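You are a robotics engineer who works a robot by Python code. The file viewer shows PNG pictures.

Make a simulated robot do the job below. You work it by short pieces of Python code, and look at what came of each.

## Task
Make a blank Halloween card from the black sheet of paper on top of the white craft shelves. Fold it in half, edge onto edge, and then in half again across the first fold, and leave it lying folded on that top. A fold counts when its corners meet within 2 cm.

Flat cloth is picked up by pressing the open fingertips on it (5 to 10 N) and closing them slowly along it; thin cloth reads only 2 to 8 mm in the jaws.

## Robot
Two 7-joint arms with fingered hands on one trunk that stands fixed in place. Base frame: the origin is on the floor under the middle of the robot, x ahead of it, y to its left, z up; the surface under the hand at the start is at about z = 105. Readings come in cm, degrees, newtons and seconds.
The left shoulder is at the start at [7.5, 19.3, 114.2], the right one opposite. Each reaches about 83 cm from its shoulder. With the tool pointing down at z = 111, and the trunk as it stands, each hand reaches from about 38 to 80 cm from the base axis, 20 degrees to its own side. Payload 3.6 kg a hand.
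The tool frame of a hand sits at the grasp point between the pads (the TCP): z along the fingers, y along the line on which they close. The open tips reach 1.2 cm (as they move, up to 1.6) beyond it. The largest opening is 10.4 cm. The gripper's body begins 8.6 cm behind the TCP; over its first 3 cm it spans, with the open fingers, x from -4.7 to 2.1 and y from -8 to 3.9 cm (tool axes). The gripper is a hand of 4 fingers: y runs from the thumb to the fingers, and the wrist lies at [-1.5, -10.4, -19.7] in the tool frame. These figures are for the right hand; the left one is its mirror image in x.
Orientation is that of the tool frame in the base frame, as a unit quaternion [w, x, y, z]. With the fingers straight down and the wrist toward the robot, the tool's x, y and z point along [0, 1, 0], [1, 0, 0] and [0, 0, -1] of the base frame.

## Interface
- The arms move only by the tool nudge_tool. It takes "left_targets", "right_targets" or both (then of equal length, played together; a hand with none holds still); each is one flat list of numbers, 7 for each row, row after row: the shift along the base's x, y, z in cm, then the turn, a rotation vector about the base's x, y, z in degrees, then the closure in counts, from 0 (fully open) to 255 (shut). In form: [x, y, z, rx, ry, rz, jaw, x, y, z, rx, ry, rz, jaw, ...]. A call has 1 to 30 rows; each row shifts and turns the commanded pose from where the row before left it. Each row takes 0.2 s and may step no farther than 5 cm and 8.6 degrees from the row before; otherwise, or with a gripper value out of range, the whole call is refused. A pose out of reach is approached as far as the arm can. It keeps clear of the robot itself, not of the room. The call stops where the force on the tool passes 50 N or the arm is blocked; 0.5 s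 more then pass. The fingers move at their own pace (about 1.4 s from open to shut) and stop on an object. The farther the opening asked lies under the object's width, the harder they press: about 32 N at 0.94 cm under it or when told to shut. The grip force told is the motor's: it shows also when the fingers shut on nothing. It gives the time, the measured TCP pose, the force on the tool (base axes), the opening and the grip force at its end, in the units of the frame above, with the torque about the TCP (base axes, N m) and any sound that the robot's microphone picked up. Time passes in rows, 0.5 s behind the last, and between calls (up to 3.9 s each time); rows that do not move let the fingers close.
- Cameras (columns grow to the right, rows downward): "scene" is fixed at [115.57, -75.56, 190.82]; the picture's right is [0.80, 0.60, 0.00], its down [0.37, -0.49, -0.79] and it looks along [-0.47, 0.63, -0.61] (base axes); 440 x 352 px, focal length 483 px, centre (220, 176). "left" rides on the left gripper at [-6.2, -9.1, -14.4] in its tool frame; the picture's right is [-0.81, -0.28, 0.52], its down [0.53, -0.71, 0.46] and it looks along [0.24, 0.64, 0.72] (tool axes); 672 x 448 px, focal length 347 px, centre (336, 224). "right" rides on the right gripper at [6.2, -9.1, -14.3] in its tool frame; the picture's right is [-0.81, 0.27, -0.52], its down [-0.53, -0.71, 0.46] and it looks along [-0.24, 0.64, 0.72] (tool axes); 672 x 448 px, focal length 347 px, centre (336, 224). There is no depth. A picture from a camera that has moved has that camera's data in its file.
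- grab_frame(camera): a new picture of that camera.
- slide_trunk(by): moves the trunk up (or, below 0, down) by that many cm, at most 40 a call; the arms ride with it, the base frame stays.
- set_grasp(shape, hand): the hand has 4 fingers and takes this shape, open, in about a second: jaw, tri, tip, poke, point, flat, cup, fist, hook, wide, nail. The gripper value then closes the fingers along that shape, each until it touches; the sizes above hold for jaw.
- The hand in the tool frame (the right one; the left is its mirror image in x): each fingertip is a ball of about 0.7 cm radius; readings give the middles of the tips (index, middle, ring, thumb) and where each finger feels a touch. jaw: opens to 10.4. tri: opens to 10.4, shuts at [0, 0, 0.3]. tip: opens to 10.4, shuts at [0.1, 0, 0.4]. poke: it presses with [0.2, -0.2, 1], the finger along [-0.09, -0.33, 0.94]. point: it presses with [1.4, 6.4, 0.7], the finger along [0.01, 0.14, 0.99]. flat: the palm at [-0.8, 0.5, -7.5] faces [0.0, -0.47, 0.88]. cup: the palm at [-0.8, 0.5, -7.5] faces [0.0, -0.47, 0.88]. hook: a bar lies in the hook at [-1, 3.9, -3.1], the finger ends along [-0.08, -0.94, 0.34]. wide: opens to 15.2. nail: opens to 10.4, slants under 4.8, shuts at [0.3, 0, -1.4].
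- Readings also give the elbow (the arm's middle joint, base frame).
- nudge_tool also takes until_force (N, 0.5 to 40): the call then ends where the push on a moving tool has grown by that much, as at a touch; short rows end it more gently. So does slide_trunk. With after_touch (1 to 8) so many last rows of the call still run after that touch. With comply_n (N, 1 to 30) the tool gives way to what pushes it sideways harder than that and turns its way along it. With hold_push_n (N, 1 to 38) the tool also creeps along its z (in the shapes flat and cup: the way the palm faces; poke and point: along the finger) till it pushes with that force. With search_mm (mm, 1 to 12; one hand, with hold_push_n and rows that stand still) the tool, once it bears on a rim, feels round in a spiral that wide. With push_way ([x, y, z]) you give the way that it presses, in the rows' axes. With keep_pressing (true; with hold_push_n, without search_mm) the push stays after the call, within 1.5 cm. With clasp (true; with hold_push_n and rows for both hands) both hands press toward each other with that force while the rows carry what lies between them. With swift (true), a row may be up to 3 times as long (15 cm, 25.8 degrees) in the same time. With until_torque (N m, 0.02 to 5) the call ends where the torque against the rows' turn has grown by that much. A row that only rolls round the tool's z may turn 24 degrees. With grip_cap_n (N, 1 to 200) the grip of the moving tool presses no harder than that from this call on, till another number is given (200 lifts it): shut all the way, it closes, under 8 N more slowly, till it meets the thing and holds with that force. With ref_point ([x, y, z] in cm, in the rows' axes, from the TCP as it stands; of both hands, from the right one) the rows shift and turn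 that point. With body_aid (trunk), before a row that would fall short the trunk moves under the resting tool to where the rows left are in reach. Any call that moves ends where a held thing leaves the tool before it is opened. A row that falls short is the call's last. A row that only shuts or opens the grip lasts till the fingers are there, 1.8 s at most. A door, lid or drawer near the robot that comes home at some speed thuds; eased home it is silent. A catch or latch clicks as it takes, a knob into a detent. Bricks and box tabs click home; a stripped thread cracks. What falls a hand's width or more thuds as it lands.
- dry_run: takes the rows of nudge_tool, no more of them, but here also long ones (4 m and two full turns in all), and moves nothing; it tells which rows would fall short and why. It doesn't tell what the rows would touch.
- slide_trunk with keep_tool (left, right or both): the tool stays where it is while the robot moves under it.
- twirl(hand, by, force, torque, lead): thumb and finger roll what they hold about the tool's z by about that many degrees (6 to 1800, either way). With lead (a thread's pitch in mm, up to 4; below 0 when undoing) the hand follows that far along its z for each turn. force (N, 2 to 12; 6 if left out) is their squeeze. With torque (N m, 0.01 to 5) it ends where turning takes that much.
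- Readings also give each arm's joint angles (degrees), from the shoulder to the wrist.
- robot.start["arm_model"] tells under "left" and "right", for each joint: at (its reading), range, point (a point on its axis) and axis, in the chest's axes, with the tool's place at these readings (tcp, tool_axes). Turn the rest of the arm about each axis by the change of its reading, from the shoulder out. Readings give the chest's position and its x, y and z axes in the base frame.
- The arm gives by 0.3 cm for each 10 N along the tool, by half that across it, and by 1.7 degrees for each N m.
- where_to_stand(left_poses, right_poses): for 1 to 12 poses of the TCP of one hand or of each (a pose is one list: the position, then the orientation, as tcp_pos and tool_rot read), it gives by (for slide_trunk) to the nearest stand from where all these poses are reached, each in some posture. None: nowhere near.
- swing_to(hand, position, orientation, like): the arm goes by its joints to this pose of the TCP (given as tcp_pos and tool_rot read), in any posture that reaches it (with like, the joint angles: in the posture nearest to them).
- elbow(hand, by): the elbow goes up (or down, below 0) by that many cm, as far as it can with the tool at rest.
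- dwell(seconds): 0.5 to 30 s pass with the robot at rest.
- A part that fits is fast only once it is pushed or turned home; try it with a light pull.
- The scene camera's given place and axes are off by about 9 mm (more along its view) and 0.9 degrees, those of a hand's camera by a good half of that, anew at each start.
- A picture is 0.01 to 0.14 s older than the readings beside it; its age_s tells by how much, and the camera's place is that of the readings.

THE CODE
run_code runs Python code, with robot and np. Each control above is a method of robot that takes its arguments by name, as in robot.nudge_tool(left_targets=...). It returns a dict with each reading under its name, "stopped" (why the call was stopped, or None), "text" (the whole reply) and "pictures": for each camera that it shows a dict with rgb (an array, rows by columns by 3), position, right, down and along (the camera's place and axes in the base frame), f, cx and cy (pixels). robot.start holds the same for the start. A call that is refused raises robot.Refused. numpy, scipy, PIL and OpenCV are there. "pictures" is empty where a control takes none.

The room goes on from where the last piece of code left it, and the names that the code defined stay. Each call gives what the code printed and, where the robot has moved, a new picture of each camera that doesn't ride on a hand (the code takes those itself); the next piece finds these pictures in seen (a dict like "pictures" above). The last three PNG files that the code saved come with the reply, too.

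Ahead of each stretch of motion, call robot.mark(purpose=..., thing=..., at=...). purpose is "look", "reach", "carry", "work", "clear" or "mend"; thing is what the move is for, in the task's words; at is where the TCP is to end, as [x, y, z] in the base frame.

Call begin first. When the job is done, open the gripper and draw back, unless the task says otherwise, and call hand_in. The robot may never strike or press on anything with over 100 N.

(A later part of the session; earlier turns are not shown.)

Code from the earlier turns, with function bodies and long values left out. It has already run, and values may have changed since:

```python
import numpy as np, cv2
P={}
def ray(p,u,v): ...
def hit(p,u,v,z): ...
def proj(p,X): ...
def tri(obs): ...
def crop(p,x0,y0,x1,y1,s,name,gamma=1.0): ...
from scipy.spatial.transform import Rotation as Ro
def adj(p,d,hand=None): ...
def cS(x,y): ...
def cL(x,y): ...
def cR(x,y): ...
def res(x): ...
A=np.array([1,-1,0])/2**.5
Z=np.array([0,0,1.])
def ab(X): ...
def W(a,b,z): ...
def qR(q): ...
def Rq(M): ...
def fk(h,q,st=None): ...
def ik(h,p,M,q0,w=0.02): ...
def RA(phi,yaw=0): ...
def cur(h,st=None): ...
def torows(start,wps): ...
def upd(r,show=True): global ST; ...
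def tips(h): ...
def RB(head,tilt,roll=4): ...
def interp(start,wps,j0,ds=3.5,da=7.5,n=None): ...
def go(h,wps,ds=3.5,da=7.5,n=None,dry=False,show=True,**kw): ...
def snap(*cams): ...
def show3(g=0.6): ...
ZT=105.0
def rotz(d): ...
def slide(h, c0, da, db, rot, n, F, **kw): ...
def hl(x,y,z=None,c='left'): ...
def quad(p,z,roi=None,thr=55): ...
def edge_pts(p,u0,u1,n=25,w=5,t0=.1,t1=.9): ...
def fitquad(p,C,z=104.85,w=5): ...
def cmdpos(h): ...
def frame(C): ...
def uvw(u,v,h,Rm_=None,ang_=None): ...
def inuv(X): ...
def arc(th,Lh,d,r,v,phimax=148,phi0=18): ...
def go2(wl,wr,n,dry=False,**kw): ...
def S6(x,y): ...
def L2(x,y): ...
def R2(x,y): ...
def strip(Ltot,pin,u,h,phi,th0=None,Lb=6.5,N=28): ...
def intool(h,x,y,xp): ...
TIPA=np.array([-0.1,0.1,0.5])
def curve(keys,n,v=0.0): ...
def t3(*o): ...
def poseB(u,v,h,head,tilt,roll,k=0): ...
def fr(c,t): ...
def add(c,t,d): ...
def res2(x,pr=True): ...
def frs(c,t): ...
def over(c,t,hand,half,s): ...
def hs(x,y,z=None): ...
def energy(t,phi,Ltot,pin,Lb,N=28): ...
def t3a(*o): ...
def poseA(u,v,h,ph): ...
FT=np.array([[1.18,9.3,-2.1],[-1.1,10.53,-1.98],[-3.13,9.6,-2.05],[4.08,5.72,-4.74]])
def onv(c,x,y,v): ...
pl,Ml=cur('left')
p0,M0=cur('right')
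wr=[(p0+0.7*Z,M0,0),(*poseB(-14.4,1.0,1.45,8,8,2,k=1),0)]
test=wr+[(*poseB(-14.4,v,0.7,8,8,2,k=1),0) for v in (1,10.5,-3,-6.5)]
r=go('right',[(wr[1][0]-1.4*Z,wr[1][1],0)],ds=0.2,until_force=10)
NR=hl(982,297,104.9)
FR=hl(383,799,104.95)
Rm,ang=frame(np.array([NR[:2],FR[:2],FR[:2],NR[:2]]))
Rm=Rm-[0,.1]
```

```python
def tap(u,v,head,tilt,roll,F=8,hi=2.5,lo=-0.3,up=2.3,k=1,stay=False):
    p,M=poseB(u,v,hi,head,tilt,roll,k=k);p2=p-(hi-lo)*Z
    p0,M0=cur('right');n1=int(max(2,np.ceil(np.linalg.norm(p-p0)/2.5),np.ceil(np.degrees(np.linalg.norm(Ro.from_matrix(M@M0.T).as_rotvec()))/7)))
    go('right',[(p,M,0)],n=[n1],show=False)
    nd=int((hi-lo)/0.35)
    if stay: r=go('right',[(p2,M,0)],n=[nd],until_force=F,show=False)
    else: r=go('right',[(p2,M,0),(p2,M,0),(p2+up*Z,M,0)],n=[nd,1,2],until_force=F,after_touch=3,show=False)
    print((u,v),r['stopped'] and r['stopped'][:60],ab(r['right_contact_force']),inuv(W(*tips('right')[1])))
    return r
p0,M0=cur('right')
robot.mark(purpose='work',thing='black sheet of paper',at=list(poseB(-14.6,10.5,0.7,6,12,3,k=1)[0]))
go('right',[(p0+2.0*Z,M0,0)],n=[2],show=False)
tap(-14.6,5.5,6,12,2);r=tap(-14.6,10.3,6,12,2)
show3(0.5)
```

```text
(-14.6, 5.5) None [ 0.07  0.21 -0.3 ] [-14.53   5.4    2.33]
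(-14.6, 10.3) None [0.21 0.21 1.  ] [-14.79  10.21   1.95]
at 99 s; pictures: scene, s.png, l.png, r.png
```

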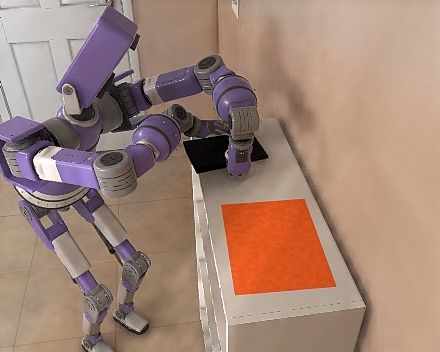

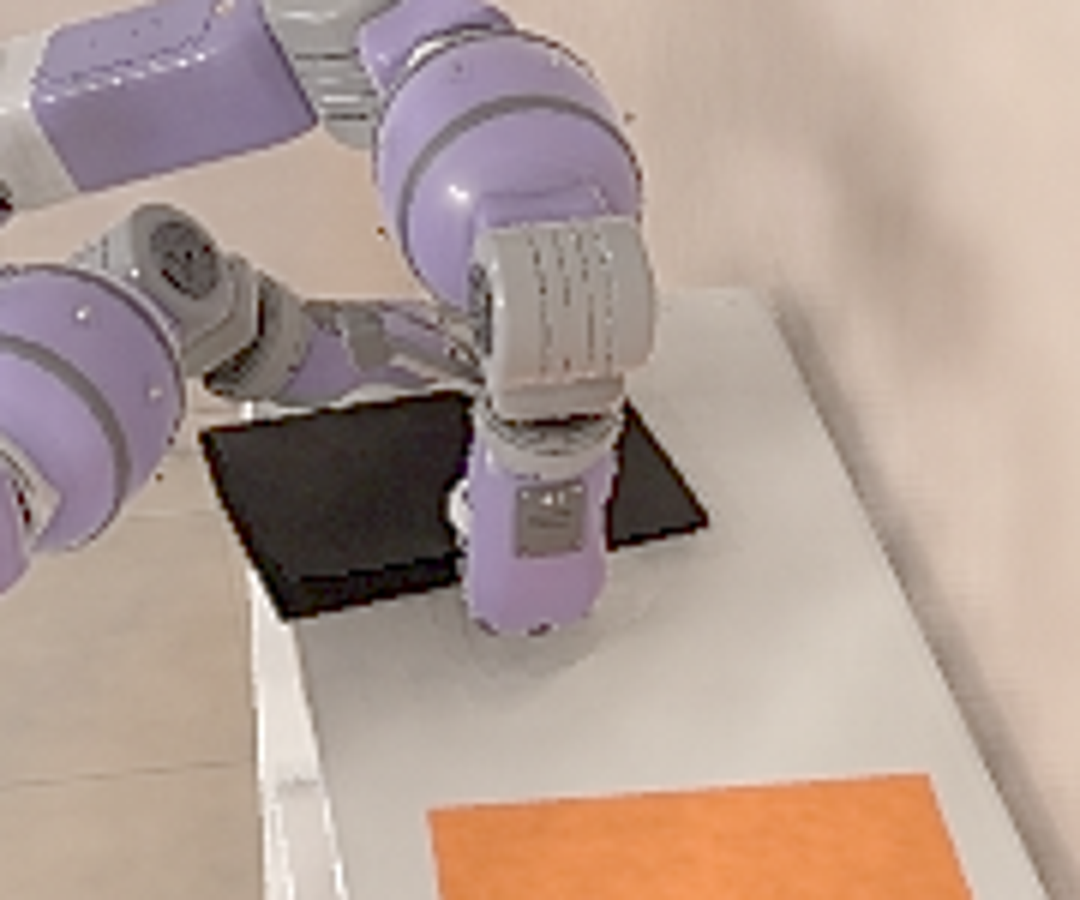

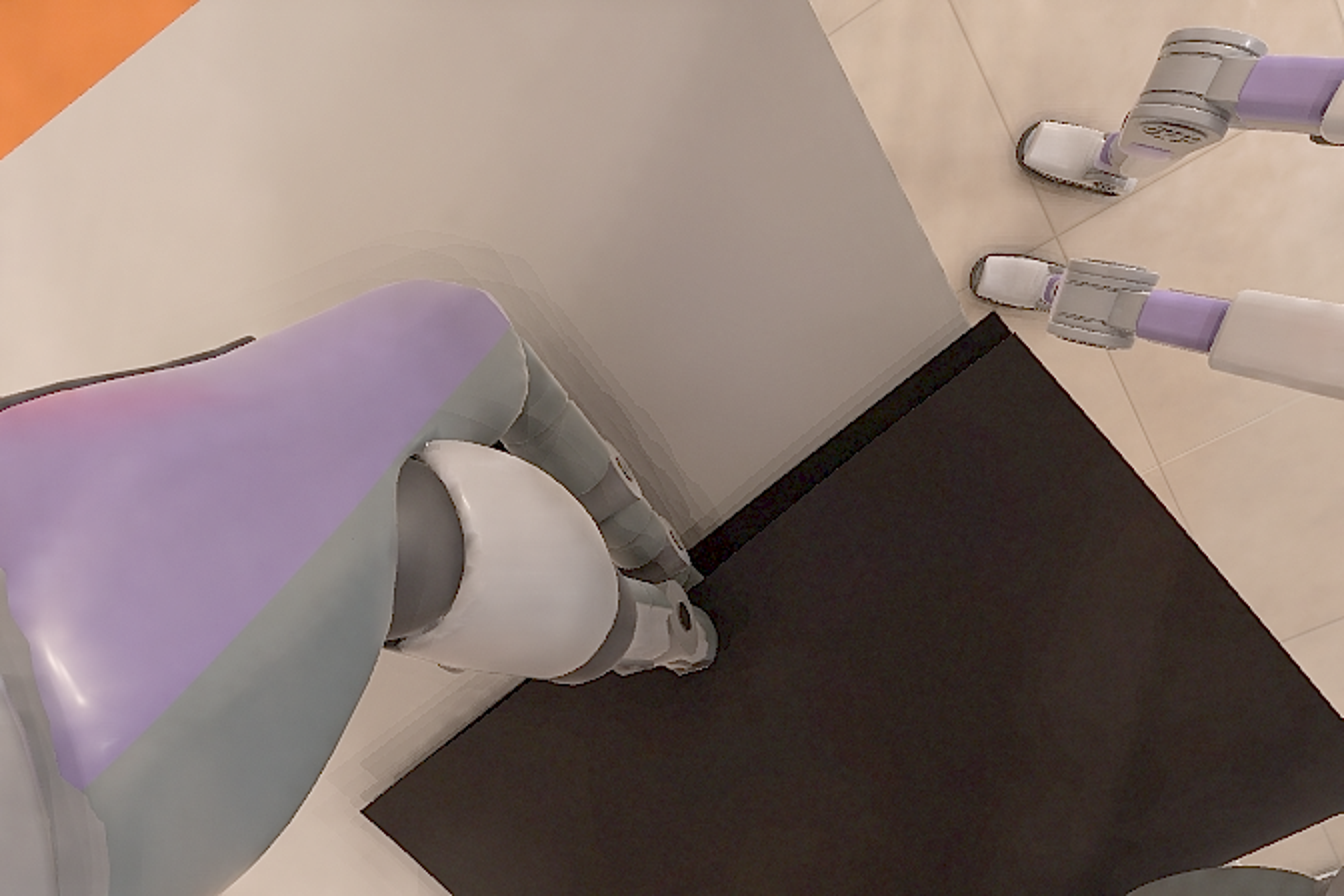

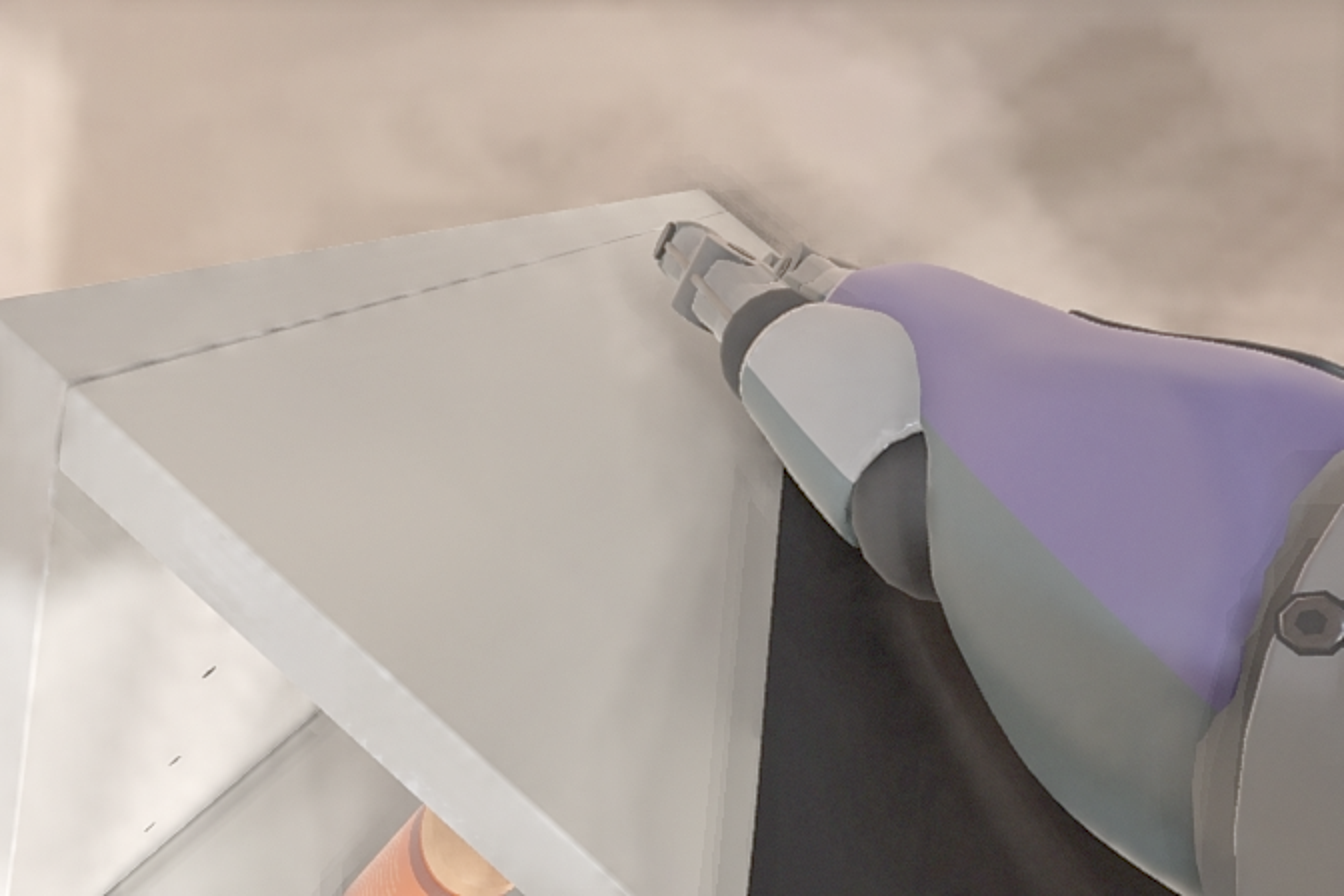

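```python
robot.mark(purpose='work',thing='black sheet of paper',at=list(poseB(-14.6,-5,0.7,6,14,2,k=1)[0]))
r=tap(-14.6,-5.0,8,15,1,F=7,hi=2.3,lo=-0.5,stay=True)
pl,Ml=cur('left');U=rotz(ang)@A
cen=uvw(-7.6,0,0)
for y0 in (-39,-15,12):
    wl=[(pl+0.6*Z+U*3,Ml,215),(pl+5*Z+U*3,RA(130,ang),200),(cen+4*Z,RA(90,y0),80),(cen+1*Z,RA(90,y0),80)]
    for s in (.25,.5,.75,1): wl.append((cen+1*Z+(W(2.5,52.5,ZT)-cen)*s,RA(90,y0+78*s),80))
    wl+=[(W(0,52.5,112),RA(80,y0+60),80),(W(-13,52.5,110),RA(40,10),120),(W(-12,52.5,106),RA(22,3),120),(W(-7,52.5,105.7),RA(20,3),120)]
    pe,Me=poseB(-2,-13,4,15,16,0,k=1);wr=[(*cur('right'),0),(pe,Me,0)];wr+=wr[-1:]*(len(wl)-2)
    print(y0,robot.dry_run(left_targets=torows(cur('left'),wl),right_targets=torows(cur('right'),wr))['text'][:330])
```

```text
(-14.6, -5.0) stopped in row 8 (right hand): the force on the tool changed [ 1.41 -0.71  5.  ] [-14.72  -4.91   0.64]
-39 every row is in reach
left fingertips at the last pose, as now bent (base frame): [[32.5, 41.6, 106.0], [28.9, 46.3, 107.3], [29.5, 48.0, 107.3], [32.5, 42.1, 105.1]]
right fingertips at the last pose, as now bent (base frame): [[38.3, 10.6, 108.8], [40.9, 11.0, 108.6], [42.5, 9.4, 108.7], [34.3, 7.4, 110.3]]
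-15 every row is in reach
left fingertips at the last pose, as now bent (base frame): [[32.5, 41.6, 106.0], [28.9, 46.3, 107.3], [29.5, 48.0, 107.3], [32.5, 42.1, 105.1]]
right fingertips at the last pose, as now bent (base frame): [[38.3, 10.6, 108.9], [40.9, 11.0, 108.6], [42.6, 9.3, 108.7], [34.3, 7.4, 110.3]]
12 every row is in reach
left fingertips at the last pose, as now bent (base frame): [[32.5, 41.6, 106.0], [28.9, 46.3, 107.3], [29.5, 48.0, 107.3], [32.5, 42.1, 105.1]]
right fingertips at the last pose, as now bent (base frame): [[38.3, 10.6, 108.9], [40.9, 11.0, 108.6], [42.6, 9.3, 108.7], [34.3, 7.4, 110.3]]
at 103 s; pictures: scene
```

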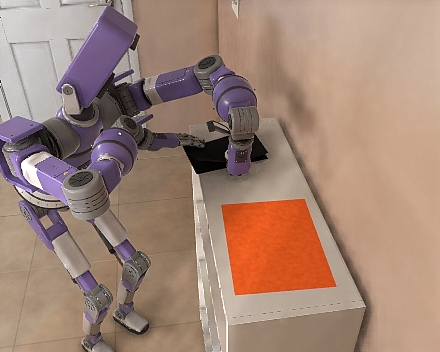

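```python
pl,Ml=cur('left')
wl=[(pl+0.75*Z+U*0.2,Ml,220),(pl+0.9*Z+U*3,Ml,215),(pl+6*Z+U*2.5,RA(130,ang),200),(uvw(-4,0,9),RA(108,0),150)]
robot.mark(purpose='clear',thing='black sheet of paper',at=list(wl[-1][0]))
r=go('left',wl,n=[3,3,3,4])
show3(0.45)
```

```text
t 106.4 stopped: None
left abz [ 16.55  49.07 114.01] F [ 0.35  0.78 -0.4 ] gap 4.37 grip 0.0 q [152.4, 56.8, -93.4, 98.3, 111.9, -91.5, -0.2]
right abz [  9.34  32.29 101.05] F [-0.49  0.64  5.8 ] gap 9.6 grip 0.0 q [127.0, 13.0, -87.7, 137.1, -129.9, 64.6, -107.8]
at 106 s; pictures: scene, s.png, l.png, r.png
```

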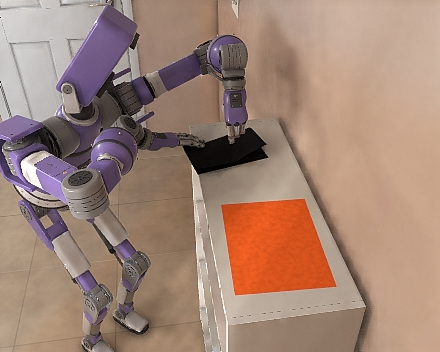

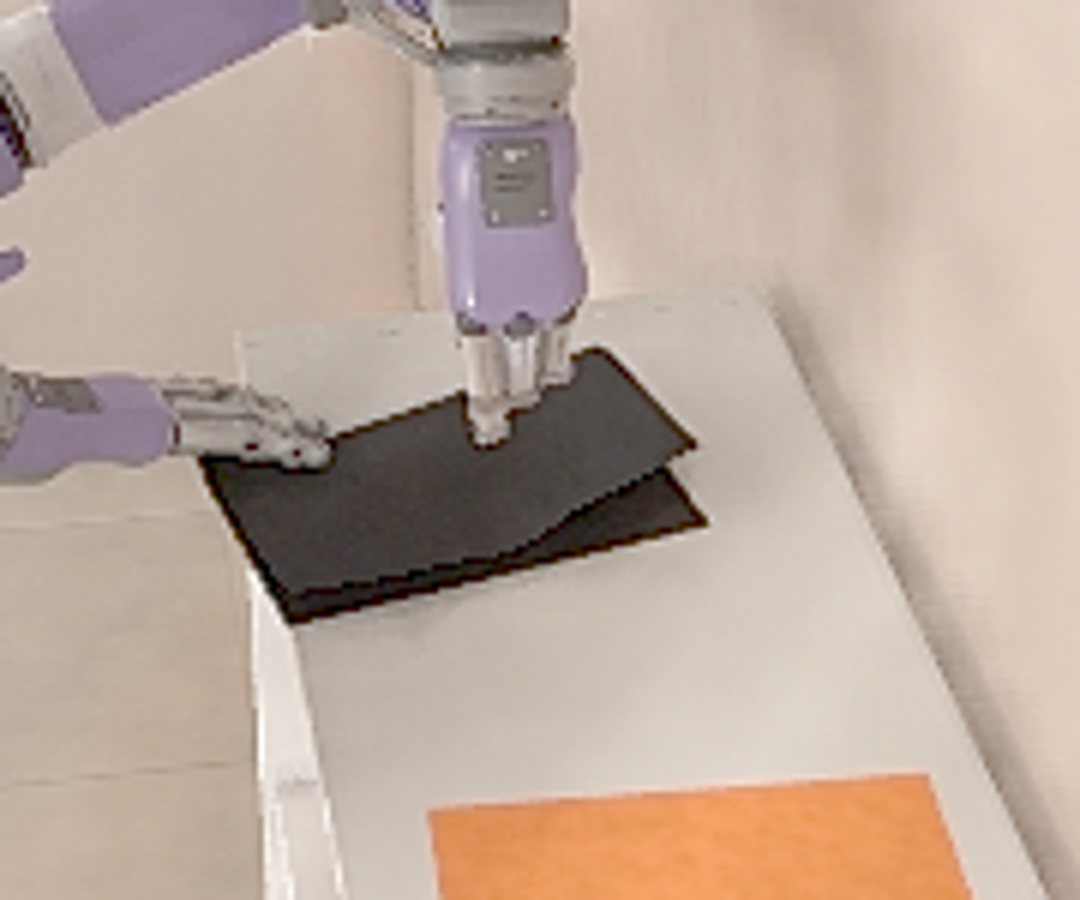

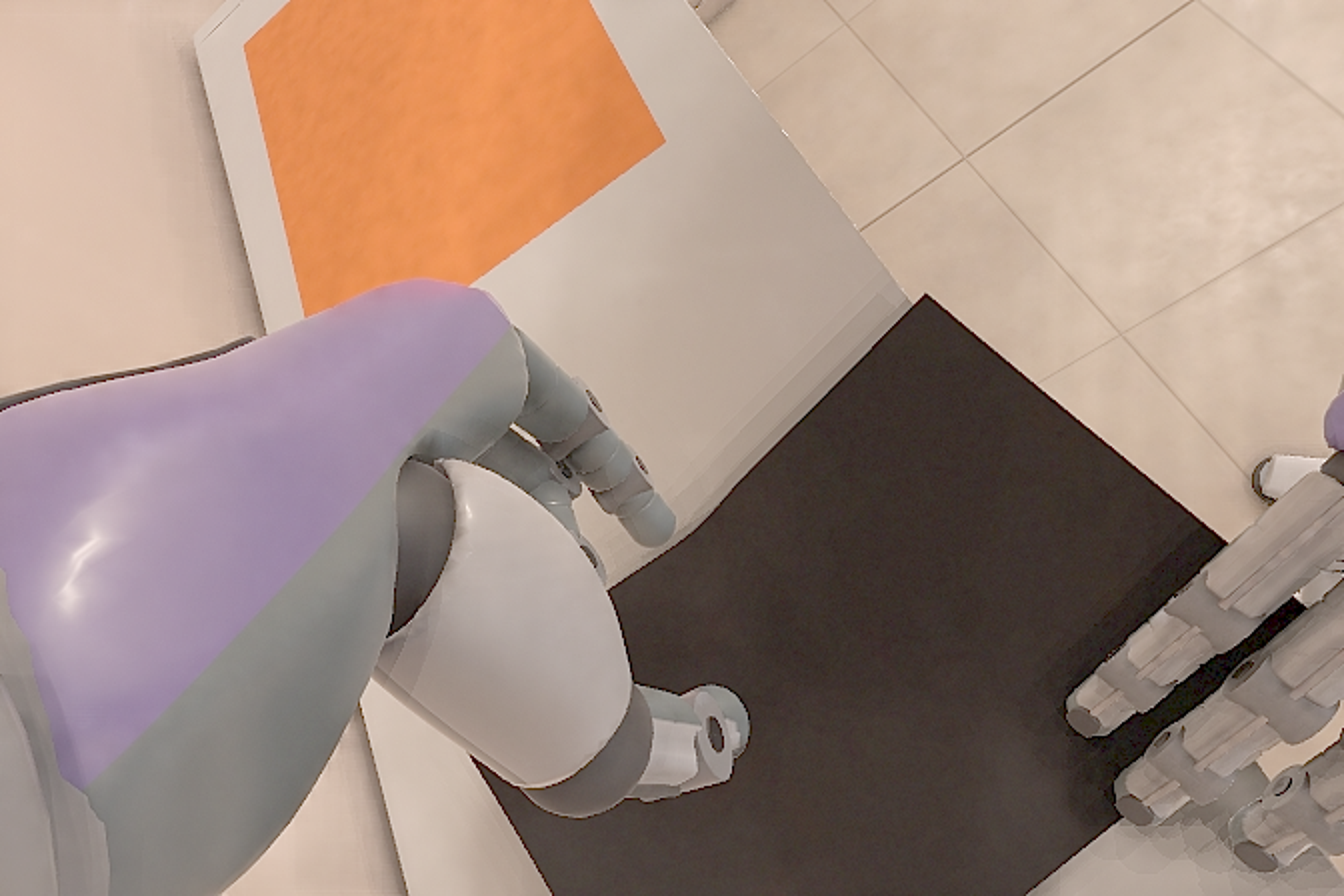

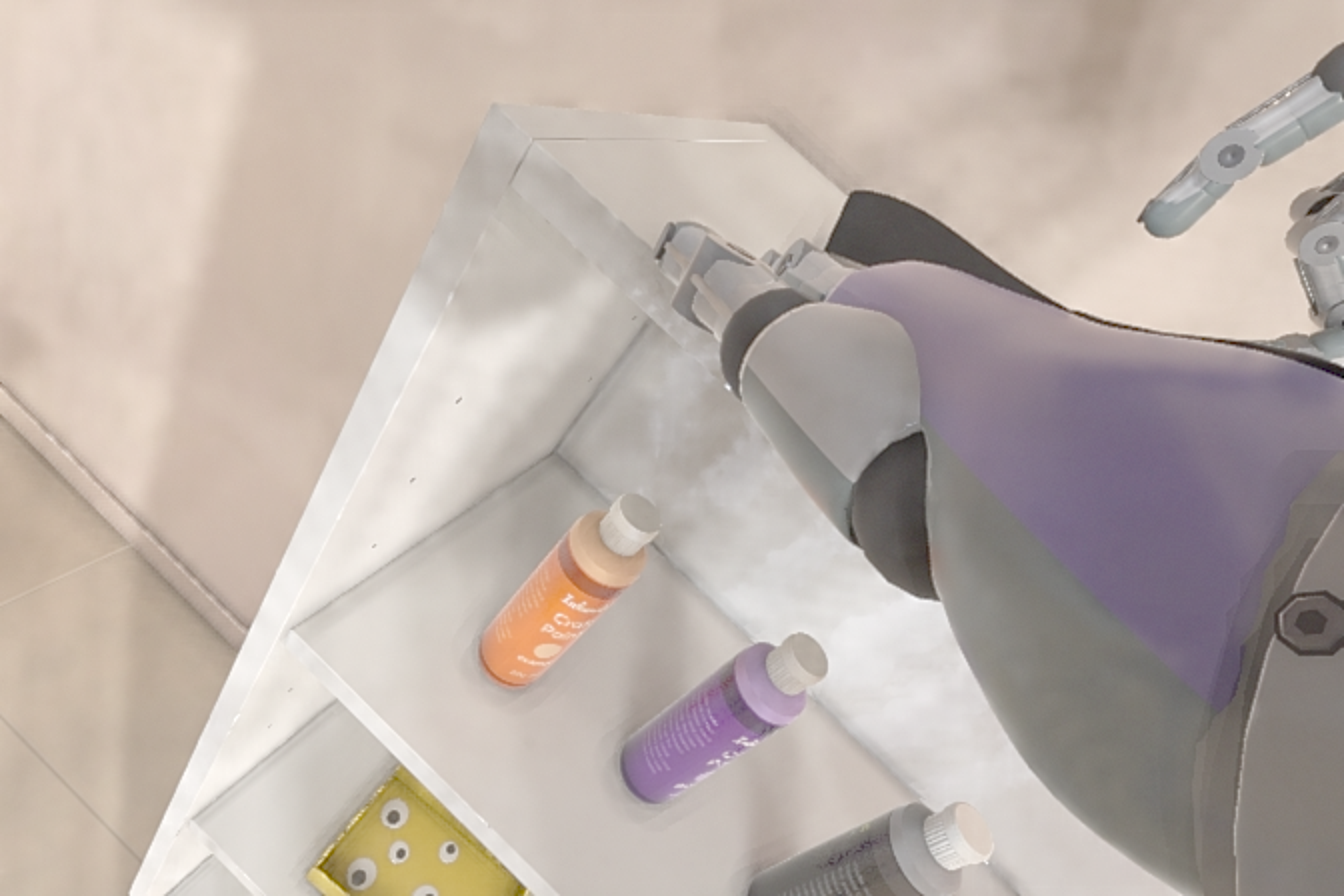

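```python
NR=hs(291,626);FR=hs(711,524);print(NR,FR)
Rm,ang=frame(np.array([NR[:2],FR[:2],FR[:2],NR[:2]]));Rm=Rm+[0,.15];print(Rm,ang)
print('far profile',[onv('right',x,y,11.45) for x,y in [(828,245),(850,192),(880,193),(940,222),(1060,305)]])
print('NL',t3(L2(926,293),S6(293,594)))
print('nose by left',[inuv(W(*hl(x,y,z))) for x,y,z in [(1118,818,105.2),(1030,893,105.5),(1300,600,105)]])
print('FL ray',[inuv(hit(P['scene'],150+698/6,70+446/6,z)) for z in (108,109,110)])
print([inuv(W(*t)) for t in tips('right')])
crop(P['scene'],178,120,280,182,13,'s.png',0.4);crop(P['left'],380,260,672,448,4,'l.png',0.35)
```

```text
[ 22.96  38.67 104.95] [ 17.83  60.84 104.95]
[20.39 49.91] 13.026478417794138
far profile [array([-13.59,  11.45,  -0.9 ]), array([-14.51,  11.45,   1.84]), array([-13.29,  11.45,   2.71]), array([-9.93, 11.45,  3.47]), array([-2.14, 11.45,  4.11])]
NL (array([ -0.07, -11.29,   1.8 ]), [array([ 0.7, -0.3]), array([0.1, 0. ])])
nose by left [array([-15.01,  -3.45,   0.2 ]), array([-15.04,  -0.12,   0.5 ]), array([-13.74, -11.35,   0.  ])]
FL ray [array([-2.67, 11.6 ,  3.  ]), array([-1.35, 10.9 ,  4.  ]), array([-0.03, 10.19,  5.  ])]
[array([-16.89,  -6.09,   0.89]), array([-14.71,  -4.83,   0.65]), array([-12.44,  -5.45,   0.76]), array([-19.22, -10.77,   2.1 ])]
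at 106 s; pictures: s.png, l.png
```

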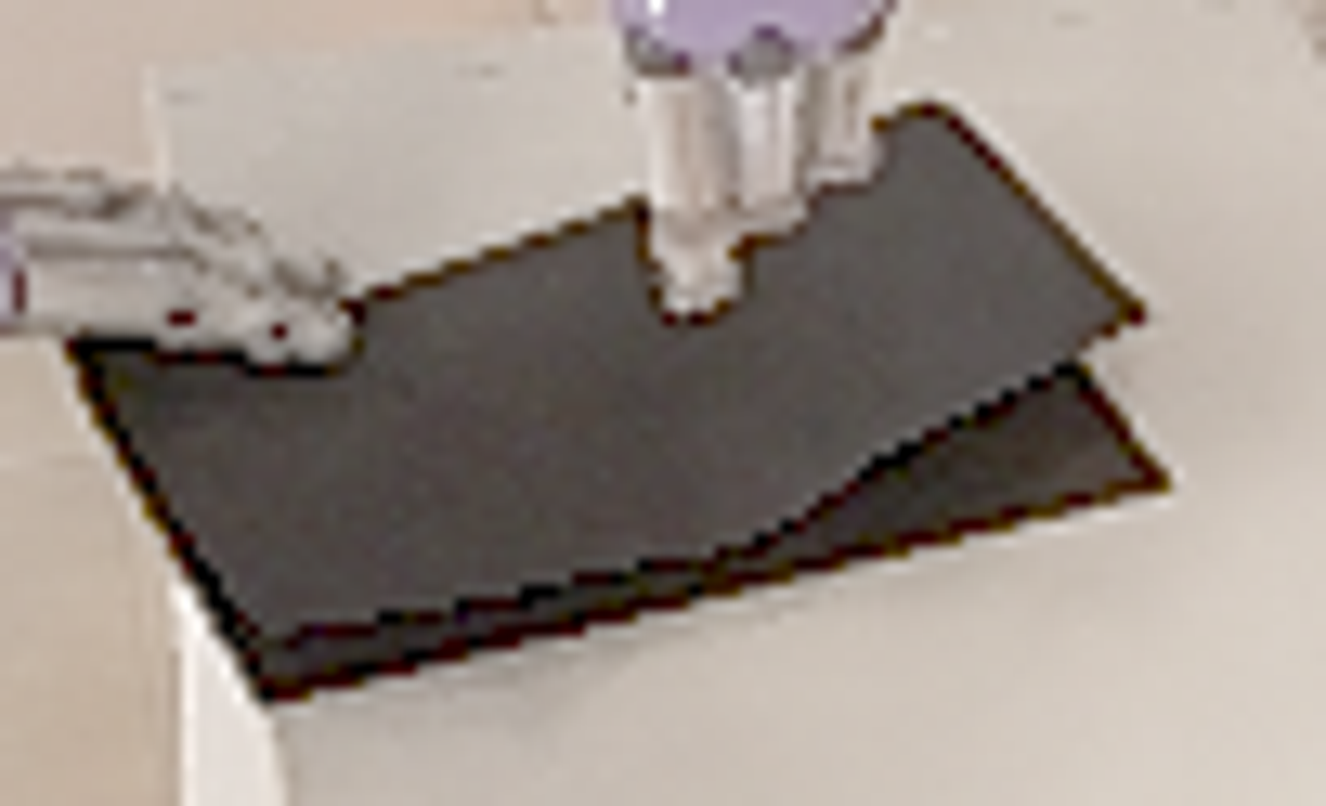

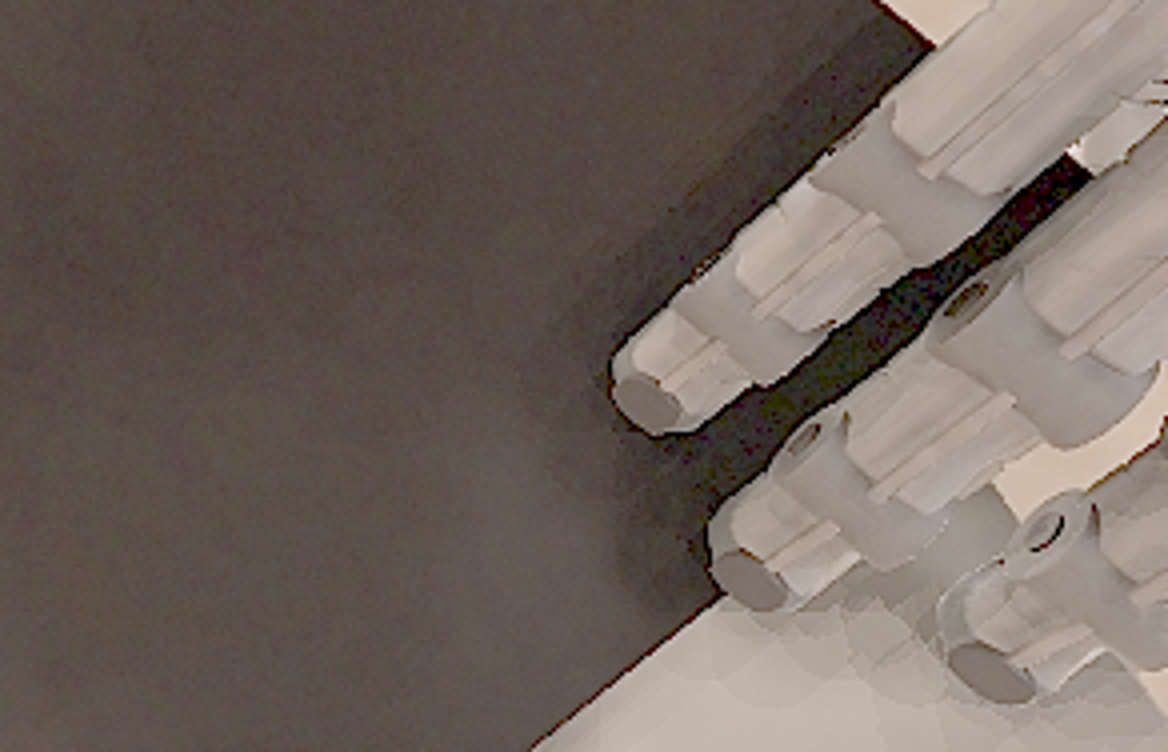

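```python
def poseD(u,v,h,yaw=0,ph=90):
    M=RA(ph,ang+yaw);return uvw(u,v,h)-M@np.array([0,0,0.5]),M
robot.mark(purpose='work',thing='black sheet of paper',at=list(poseD(-13.6,8.5,0.7)[0]))
wl=[(*poseD(-13.2,8.5,5.0),245),(*poseD(-13.6,8.5,1.6),245)]
go('left',wl,dry=True)
r=go('left',wl,n=[6,4])
r=go('left',[(*poseD(-13.6,8.5,-0.3),245)],ds=0.2,until_force=6)
r=go('left',[(*cur('left'),245)],n=[8],hold_push_n=12,push_way=[0,0,-1])
print([inuv(W(*t)) for t in tips('left')],r.get('left_touch'));snap('right','left');crop(P['left'],0,0,672,448,2,'l0.png',0.45)
r=go('left',[(*poseD(-13.6,8.5,5),245)],n=[4])
snap('scene','right');crop(P['scene'],150,70,330,220,6,'s.png',0.45);crop(P['right'],0,0,672,448,2,'r.png',0.45)
```

```text
5 every row is in reach
left fingertips at the last pose, as now bent (base frame): [[45.0, 33.8, 106.7], [42.7, 36.2, 112.0], [43.4, 37.8, 112.7], [40.2, 36.8, 107.0]]
t 108.8 stopped: None
left abz [  5.2   54.99 107.4 ] F [0.35 1.34 0.1 ] gap 0.39 grip 0.0 q [145.2, 90.9, -90.4, 113.9, 104.4, -76.5, -6.5]
right abz [  9.33  32.32 101.06] F [-0.21  1.06  6.7 ] gap 9.6 grip 0.1 q [127.1, 13.0, -87.6, 137.1, -129.9, 64.6, -107.8]
t 111.0 stopped: stopped in row 8 (left hand): the force on the tool changed by as much as was asked; the commanded pose now lies on the row's line, as far along as the tool got
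left abz [  5.37  55.13 106.27] F [ 0.   -0.28  0.4 ] gap 0.41 grip 0.0 q [143.6, 91.9, -90.9, 114.5, 104.0, -74.2, -7.2]
right abz [  9.26  32.24 101.32] F [ 0.57 -2.26  4.7 ] gap 9.6 grip 0.1 q [126.9, 13.2, -87.5, 137.4, -130.9, 64.6, -107.5]
t 112.9 stopped: None
left abz [  5.34  55.19 106.22] F [-1.84  1.27 11.8 ] gap 0.51 grip 0.1 q [143.2, 92.1, -90.8, 114.7, 103.9, -73.8, -7.4]
right abz [  9.21  32.24 101.29] F [ 0.49 -0.78  2.4 ] gap 9.6 grip 0.1 q [127.0, 13.0, -87.6, 137.2, -130.3, 64.6, -107.7]
[array([-12.61,   8.45,   0.78]), array([-13.99,   9.32,   5.92]), array([-14.15,  11.05,   6.64]), array([-14.4 ,   8.51,   0.92])] [[-0.41, 1.01, 1.19], None, None, [-0.32, -1.4, 1.16]]
t 114.2 stopped: None
left abz [  5.18  55.04 109.82] F [-0.99 -0.14  0.1 ] gap 0.54 grip 0.1 q [145.2, 89.0, -86.3, 111.4, 106.1, -80.2, -5.8]
right abz [  9.21  32.32 101.25] F [0.21 0.21 1.8 ] gap 9.6 grip 0.1 q [127.0, 13.0, -87.6, 137.1, -130.1, 64.6, -107.8]
at 114 s; pictures: scene, l0.png, s.png, r.png
```

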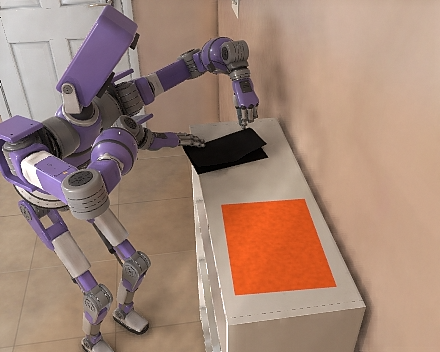

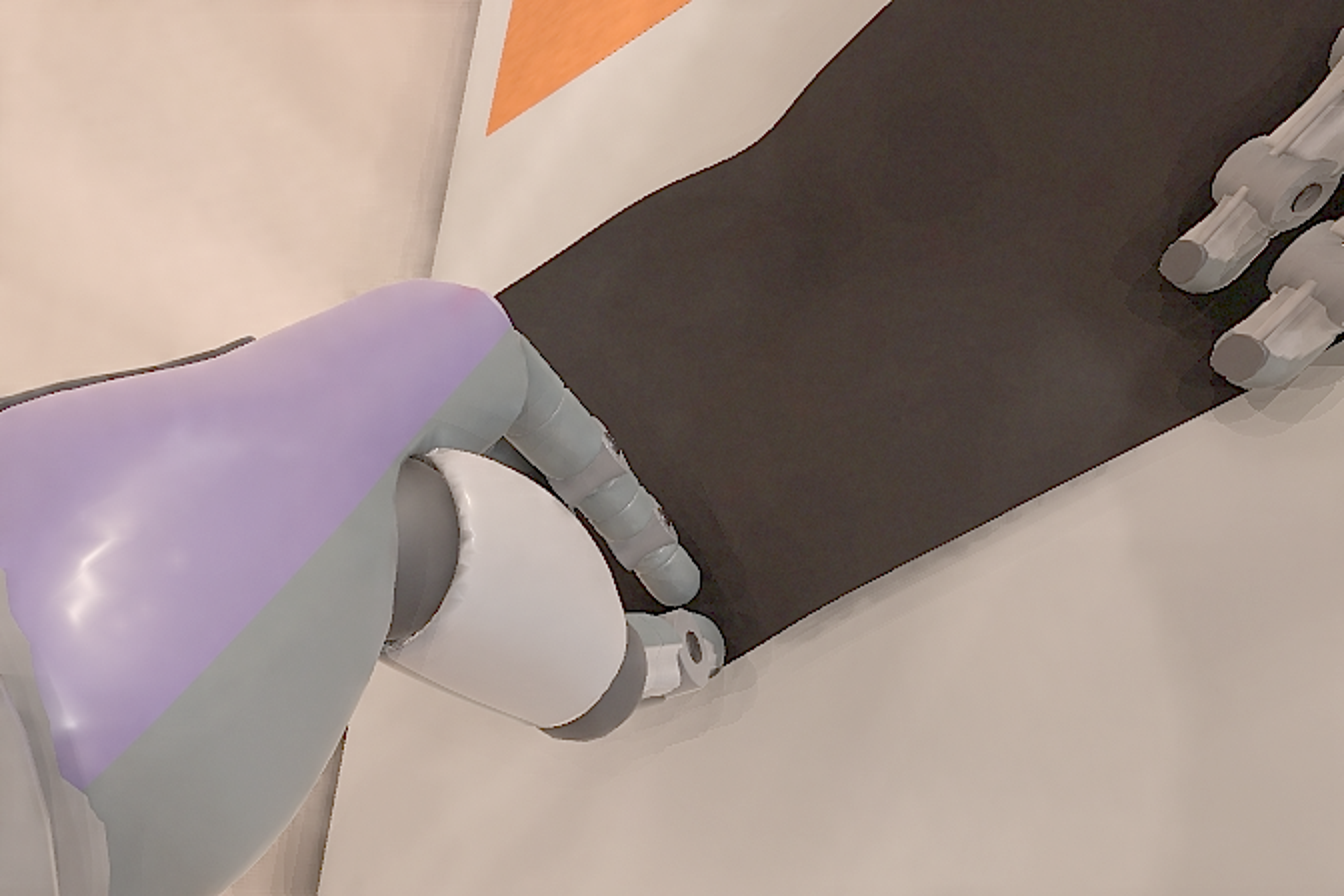

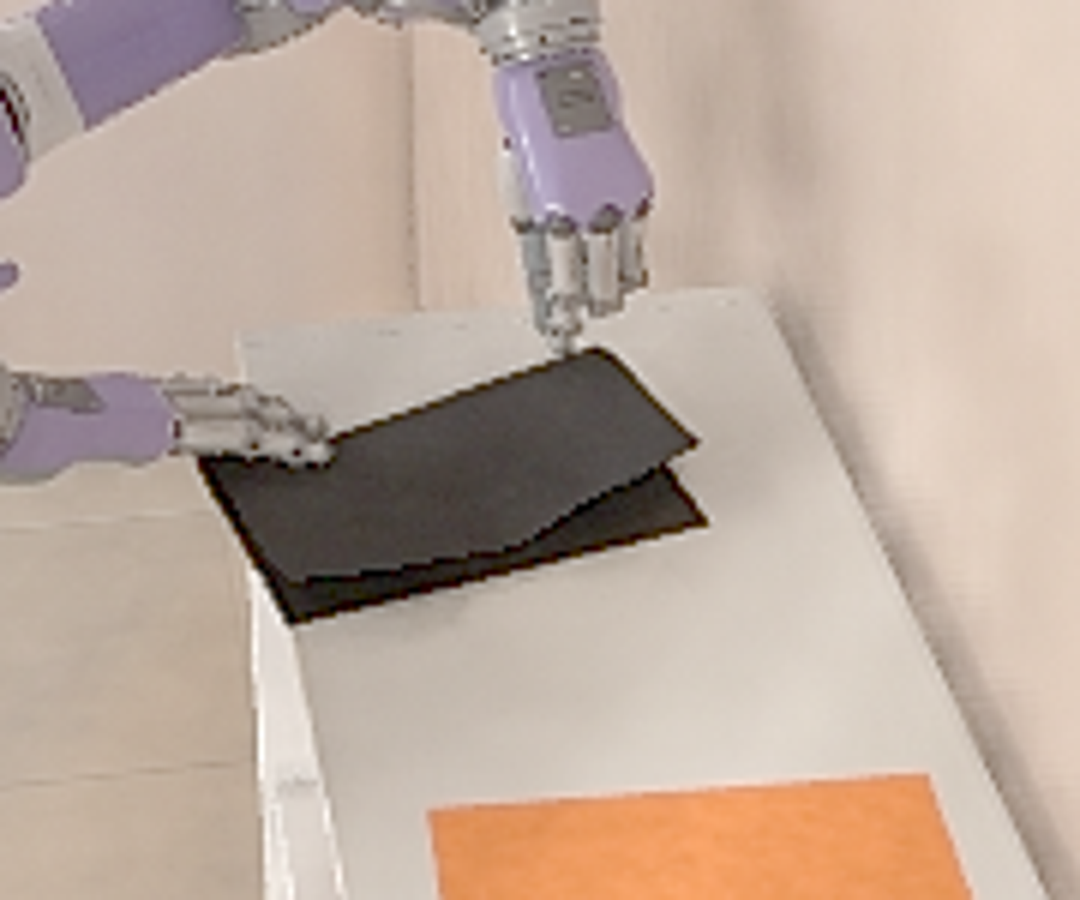

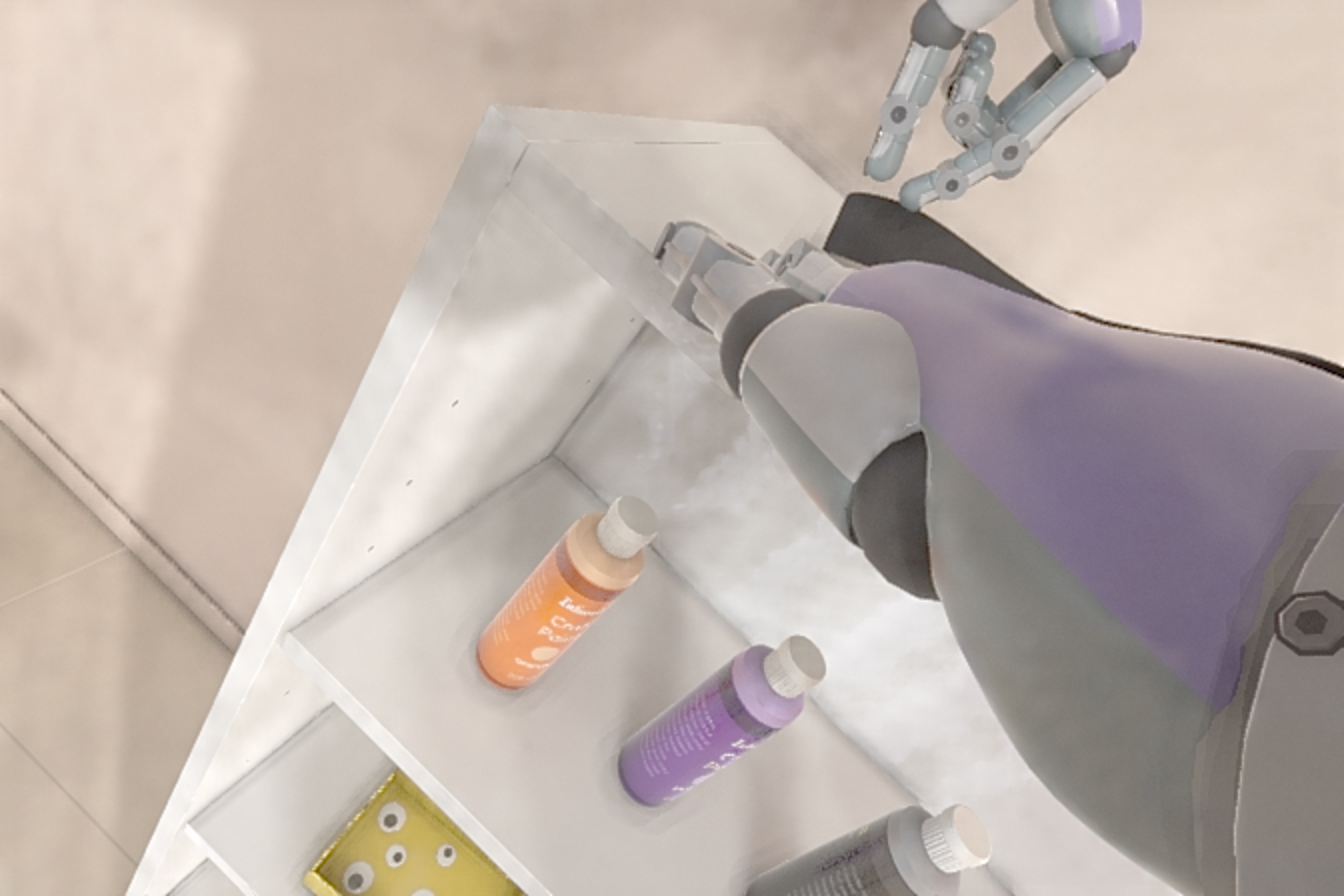

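```python
p0,M0=cur('right')
pe,Me=poseB(-3,-13.5,6,14,18,0,k=1)
wr=[(p0+4*Z,M0,0),(pe,Me,0)]
go('right',wr,dry=True)
robot.mark(purpose='clear',thing='black sheet of paper',at=list(pe))
r=go('right',wr,n=[3,6])
show3(0.45)
```

```text
7 every row is in reach
right fingertips at the last pose, as now bent (base frame): [[37.6, 10.7, 111.2], [40.0, 11.1, 110.7], [41.9, 9.4, 111.1], [33.5, 7.6, 112.7]]
t 116.4 stopped: None
left abz [  5.16  55.03 109.83] F [ 0.85  0.14 -0.3 ] gap 0.54 grip 0.1 q [145.2, 89.0, -86.3, 111.4, 106.1, -80.3, -5.8]
right abz [ 24.12  26.61 107.38] F [-0.71  0.    0.1 ] gap 9.6 grip 0.0 q [130.9, 46.9, -77.9, 134.6, -86.6, 54.2, -157.6]
at 116 s; pictures: scene, s.png, l.png, r.png
```

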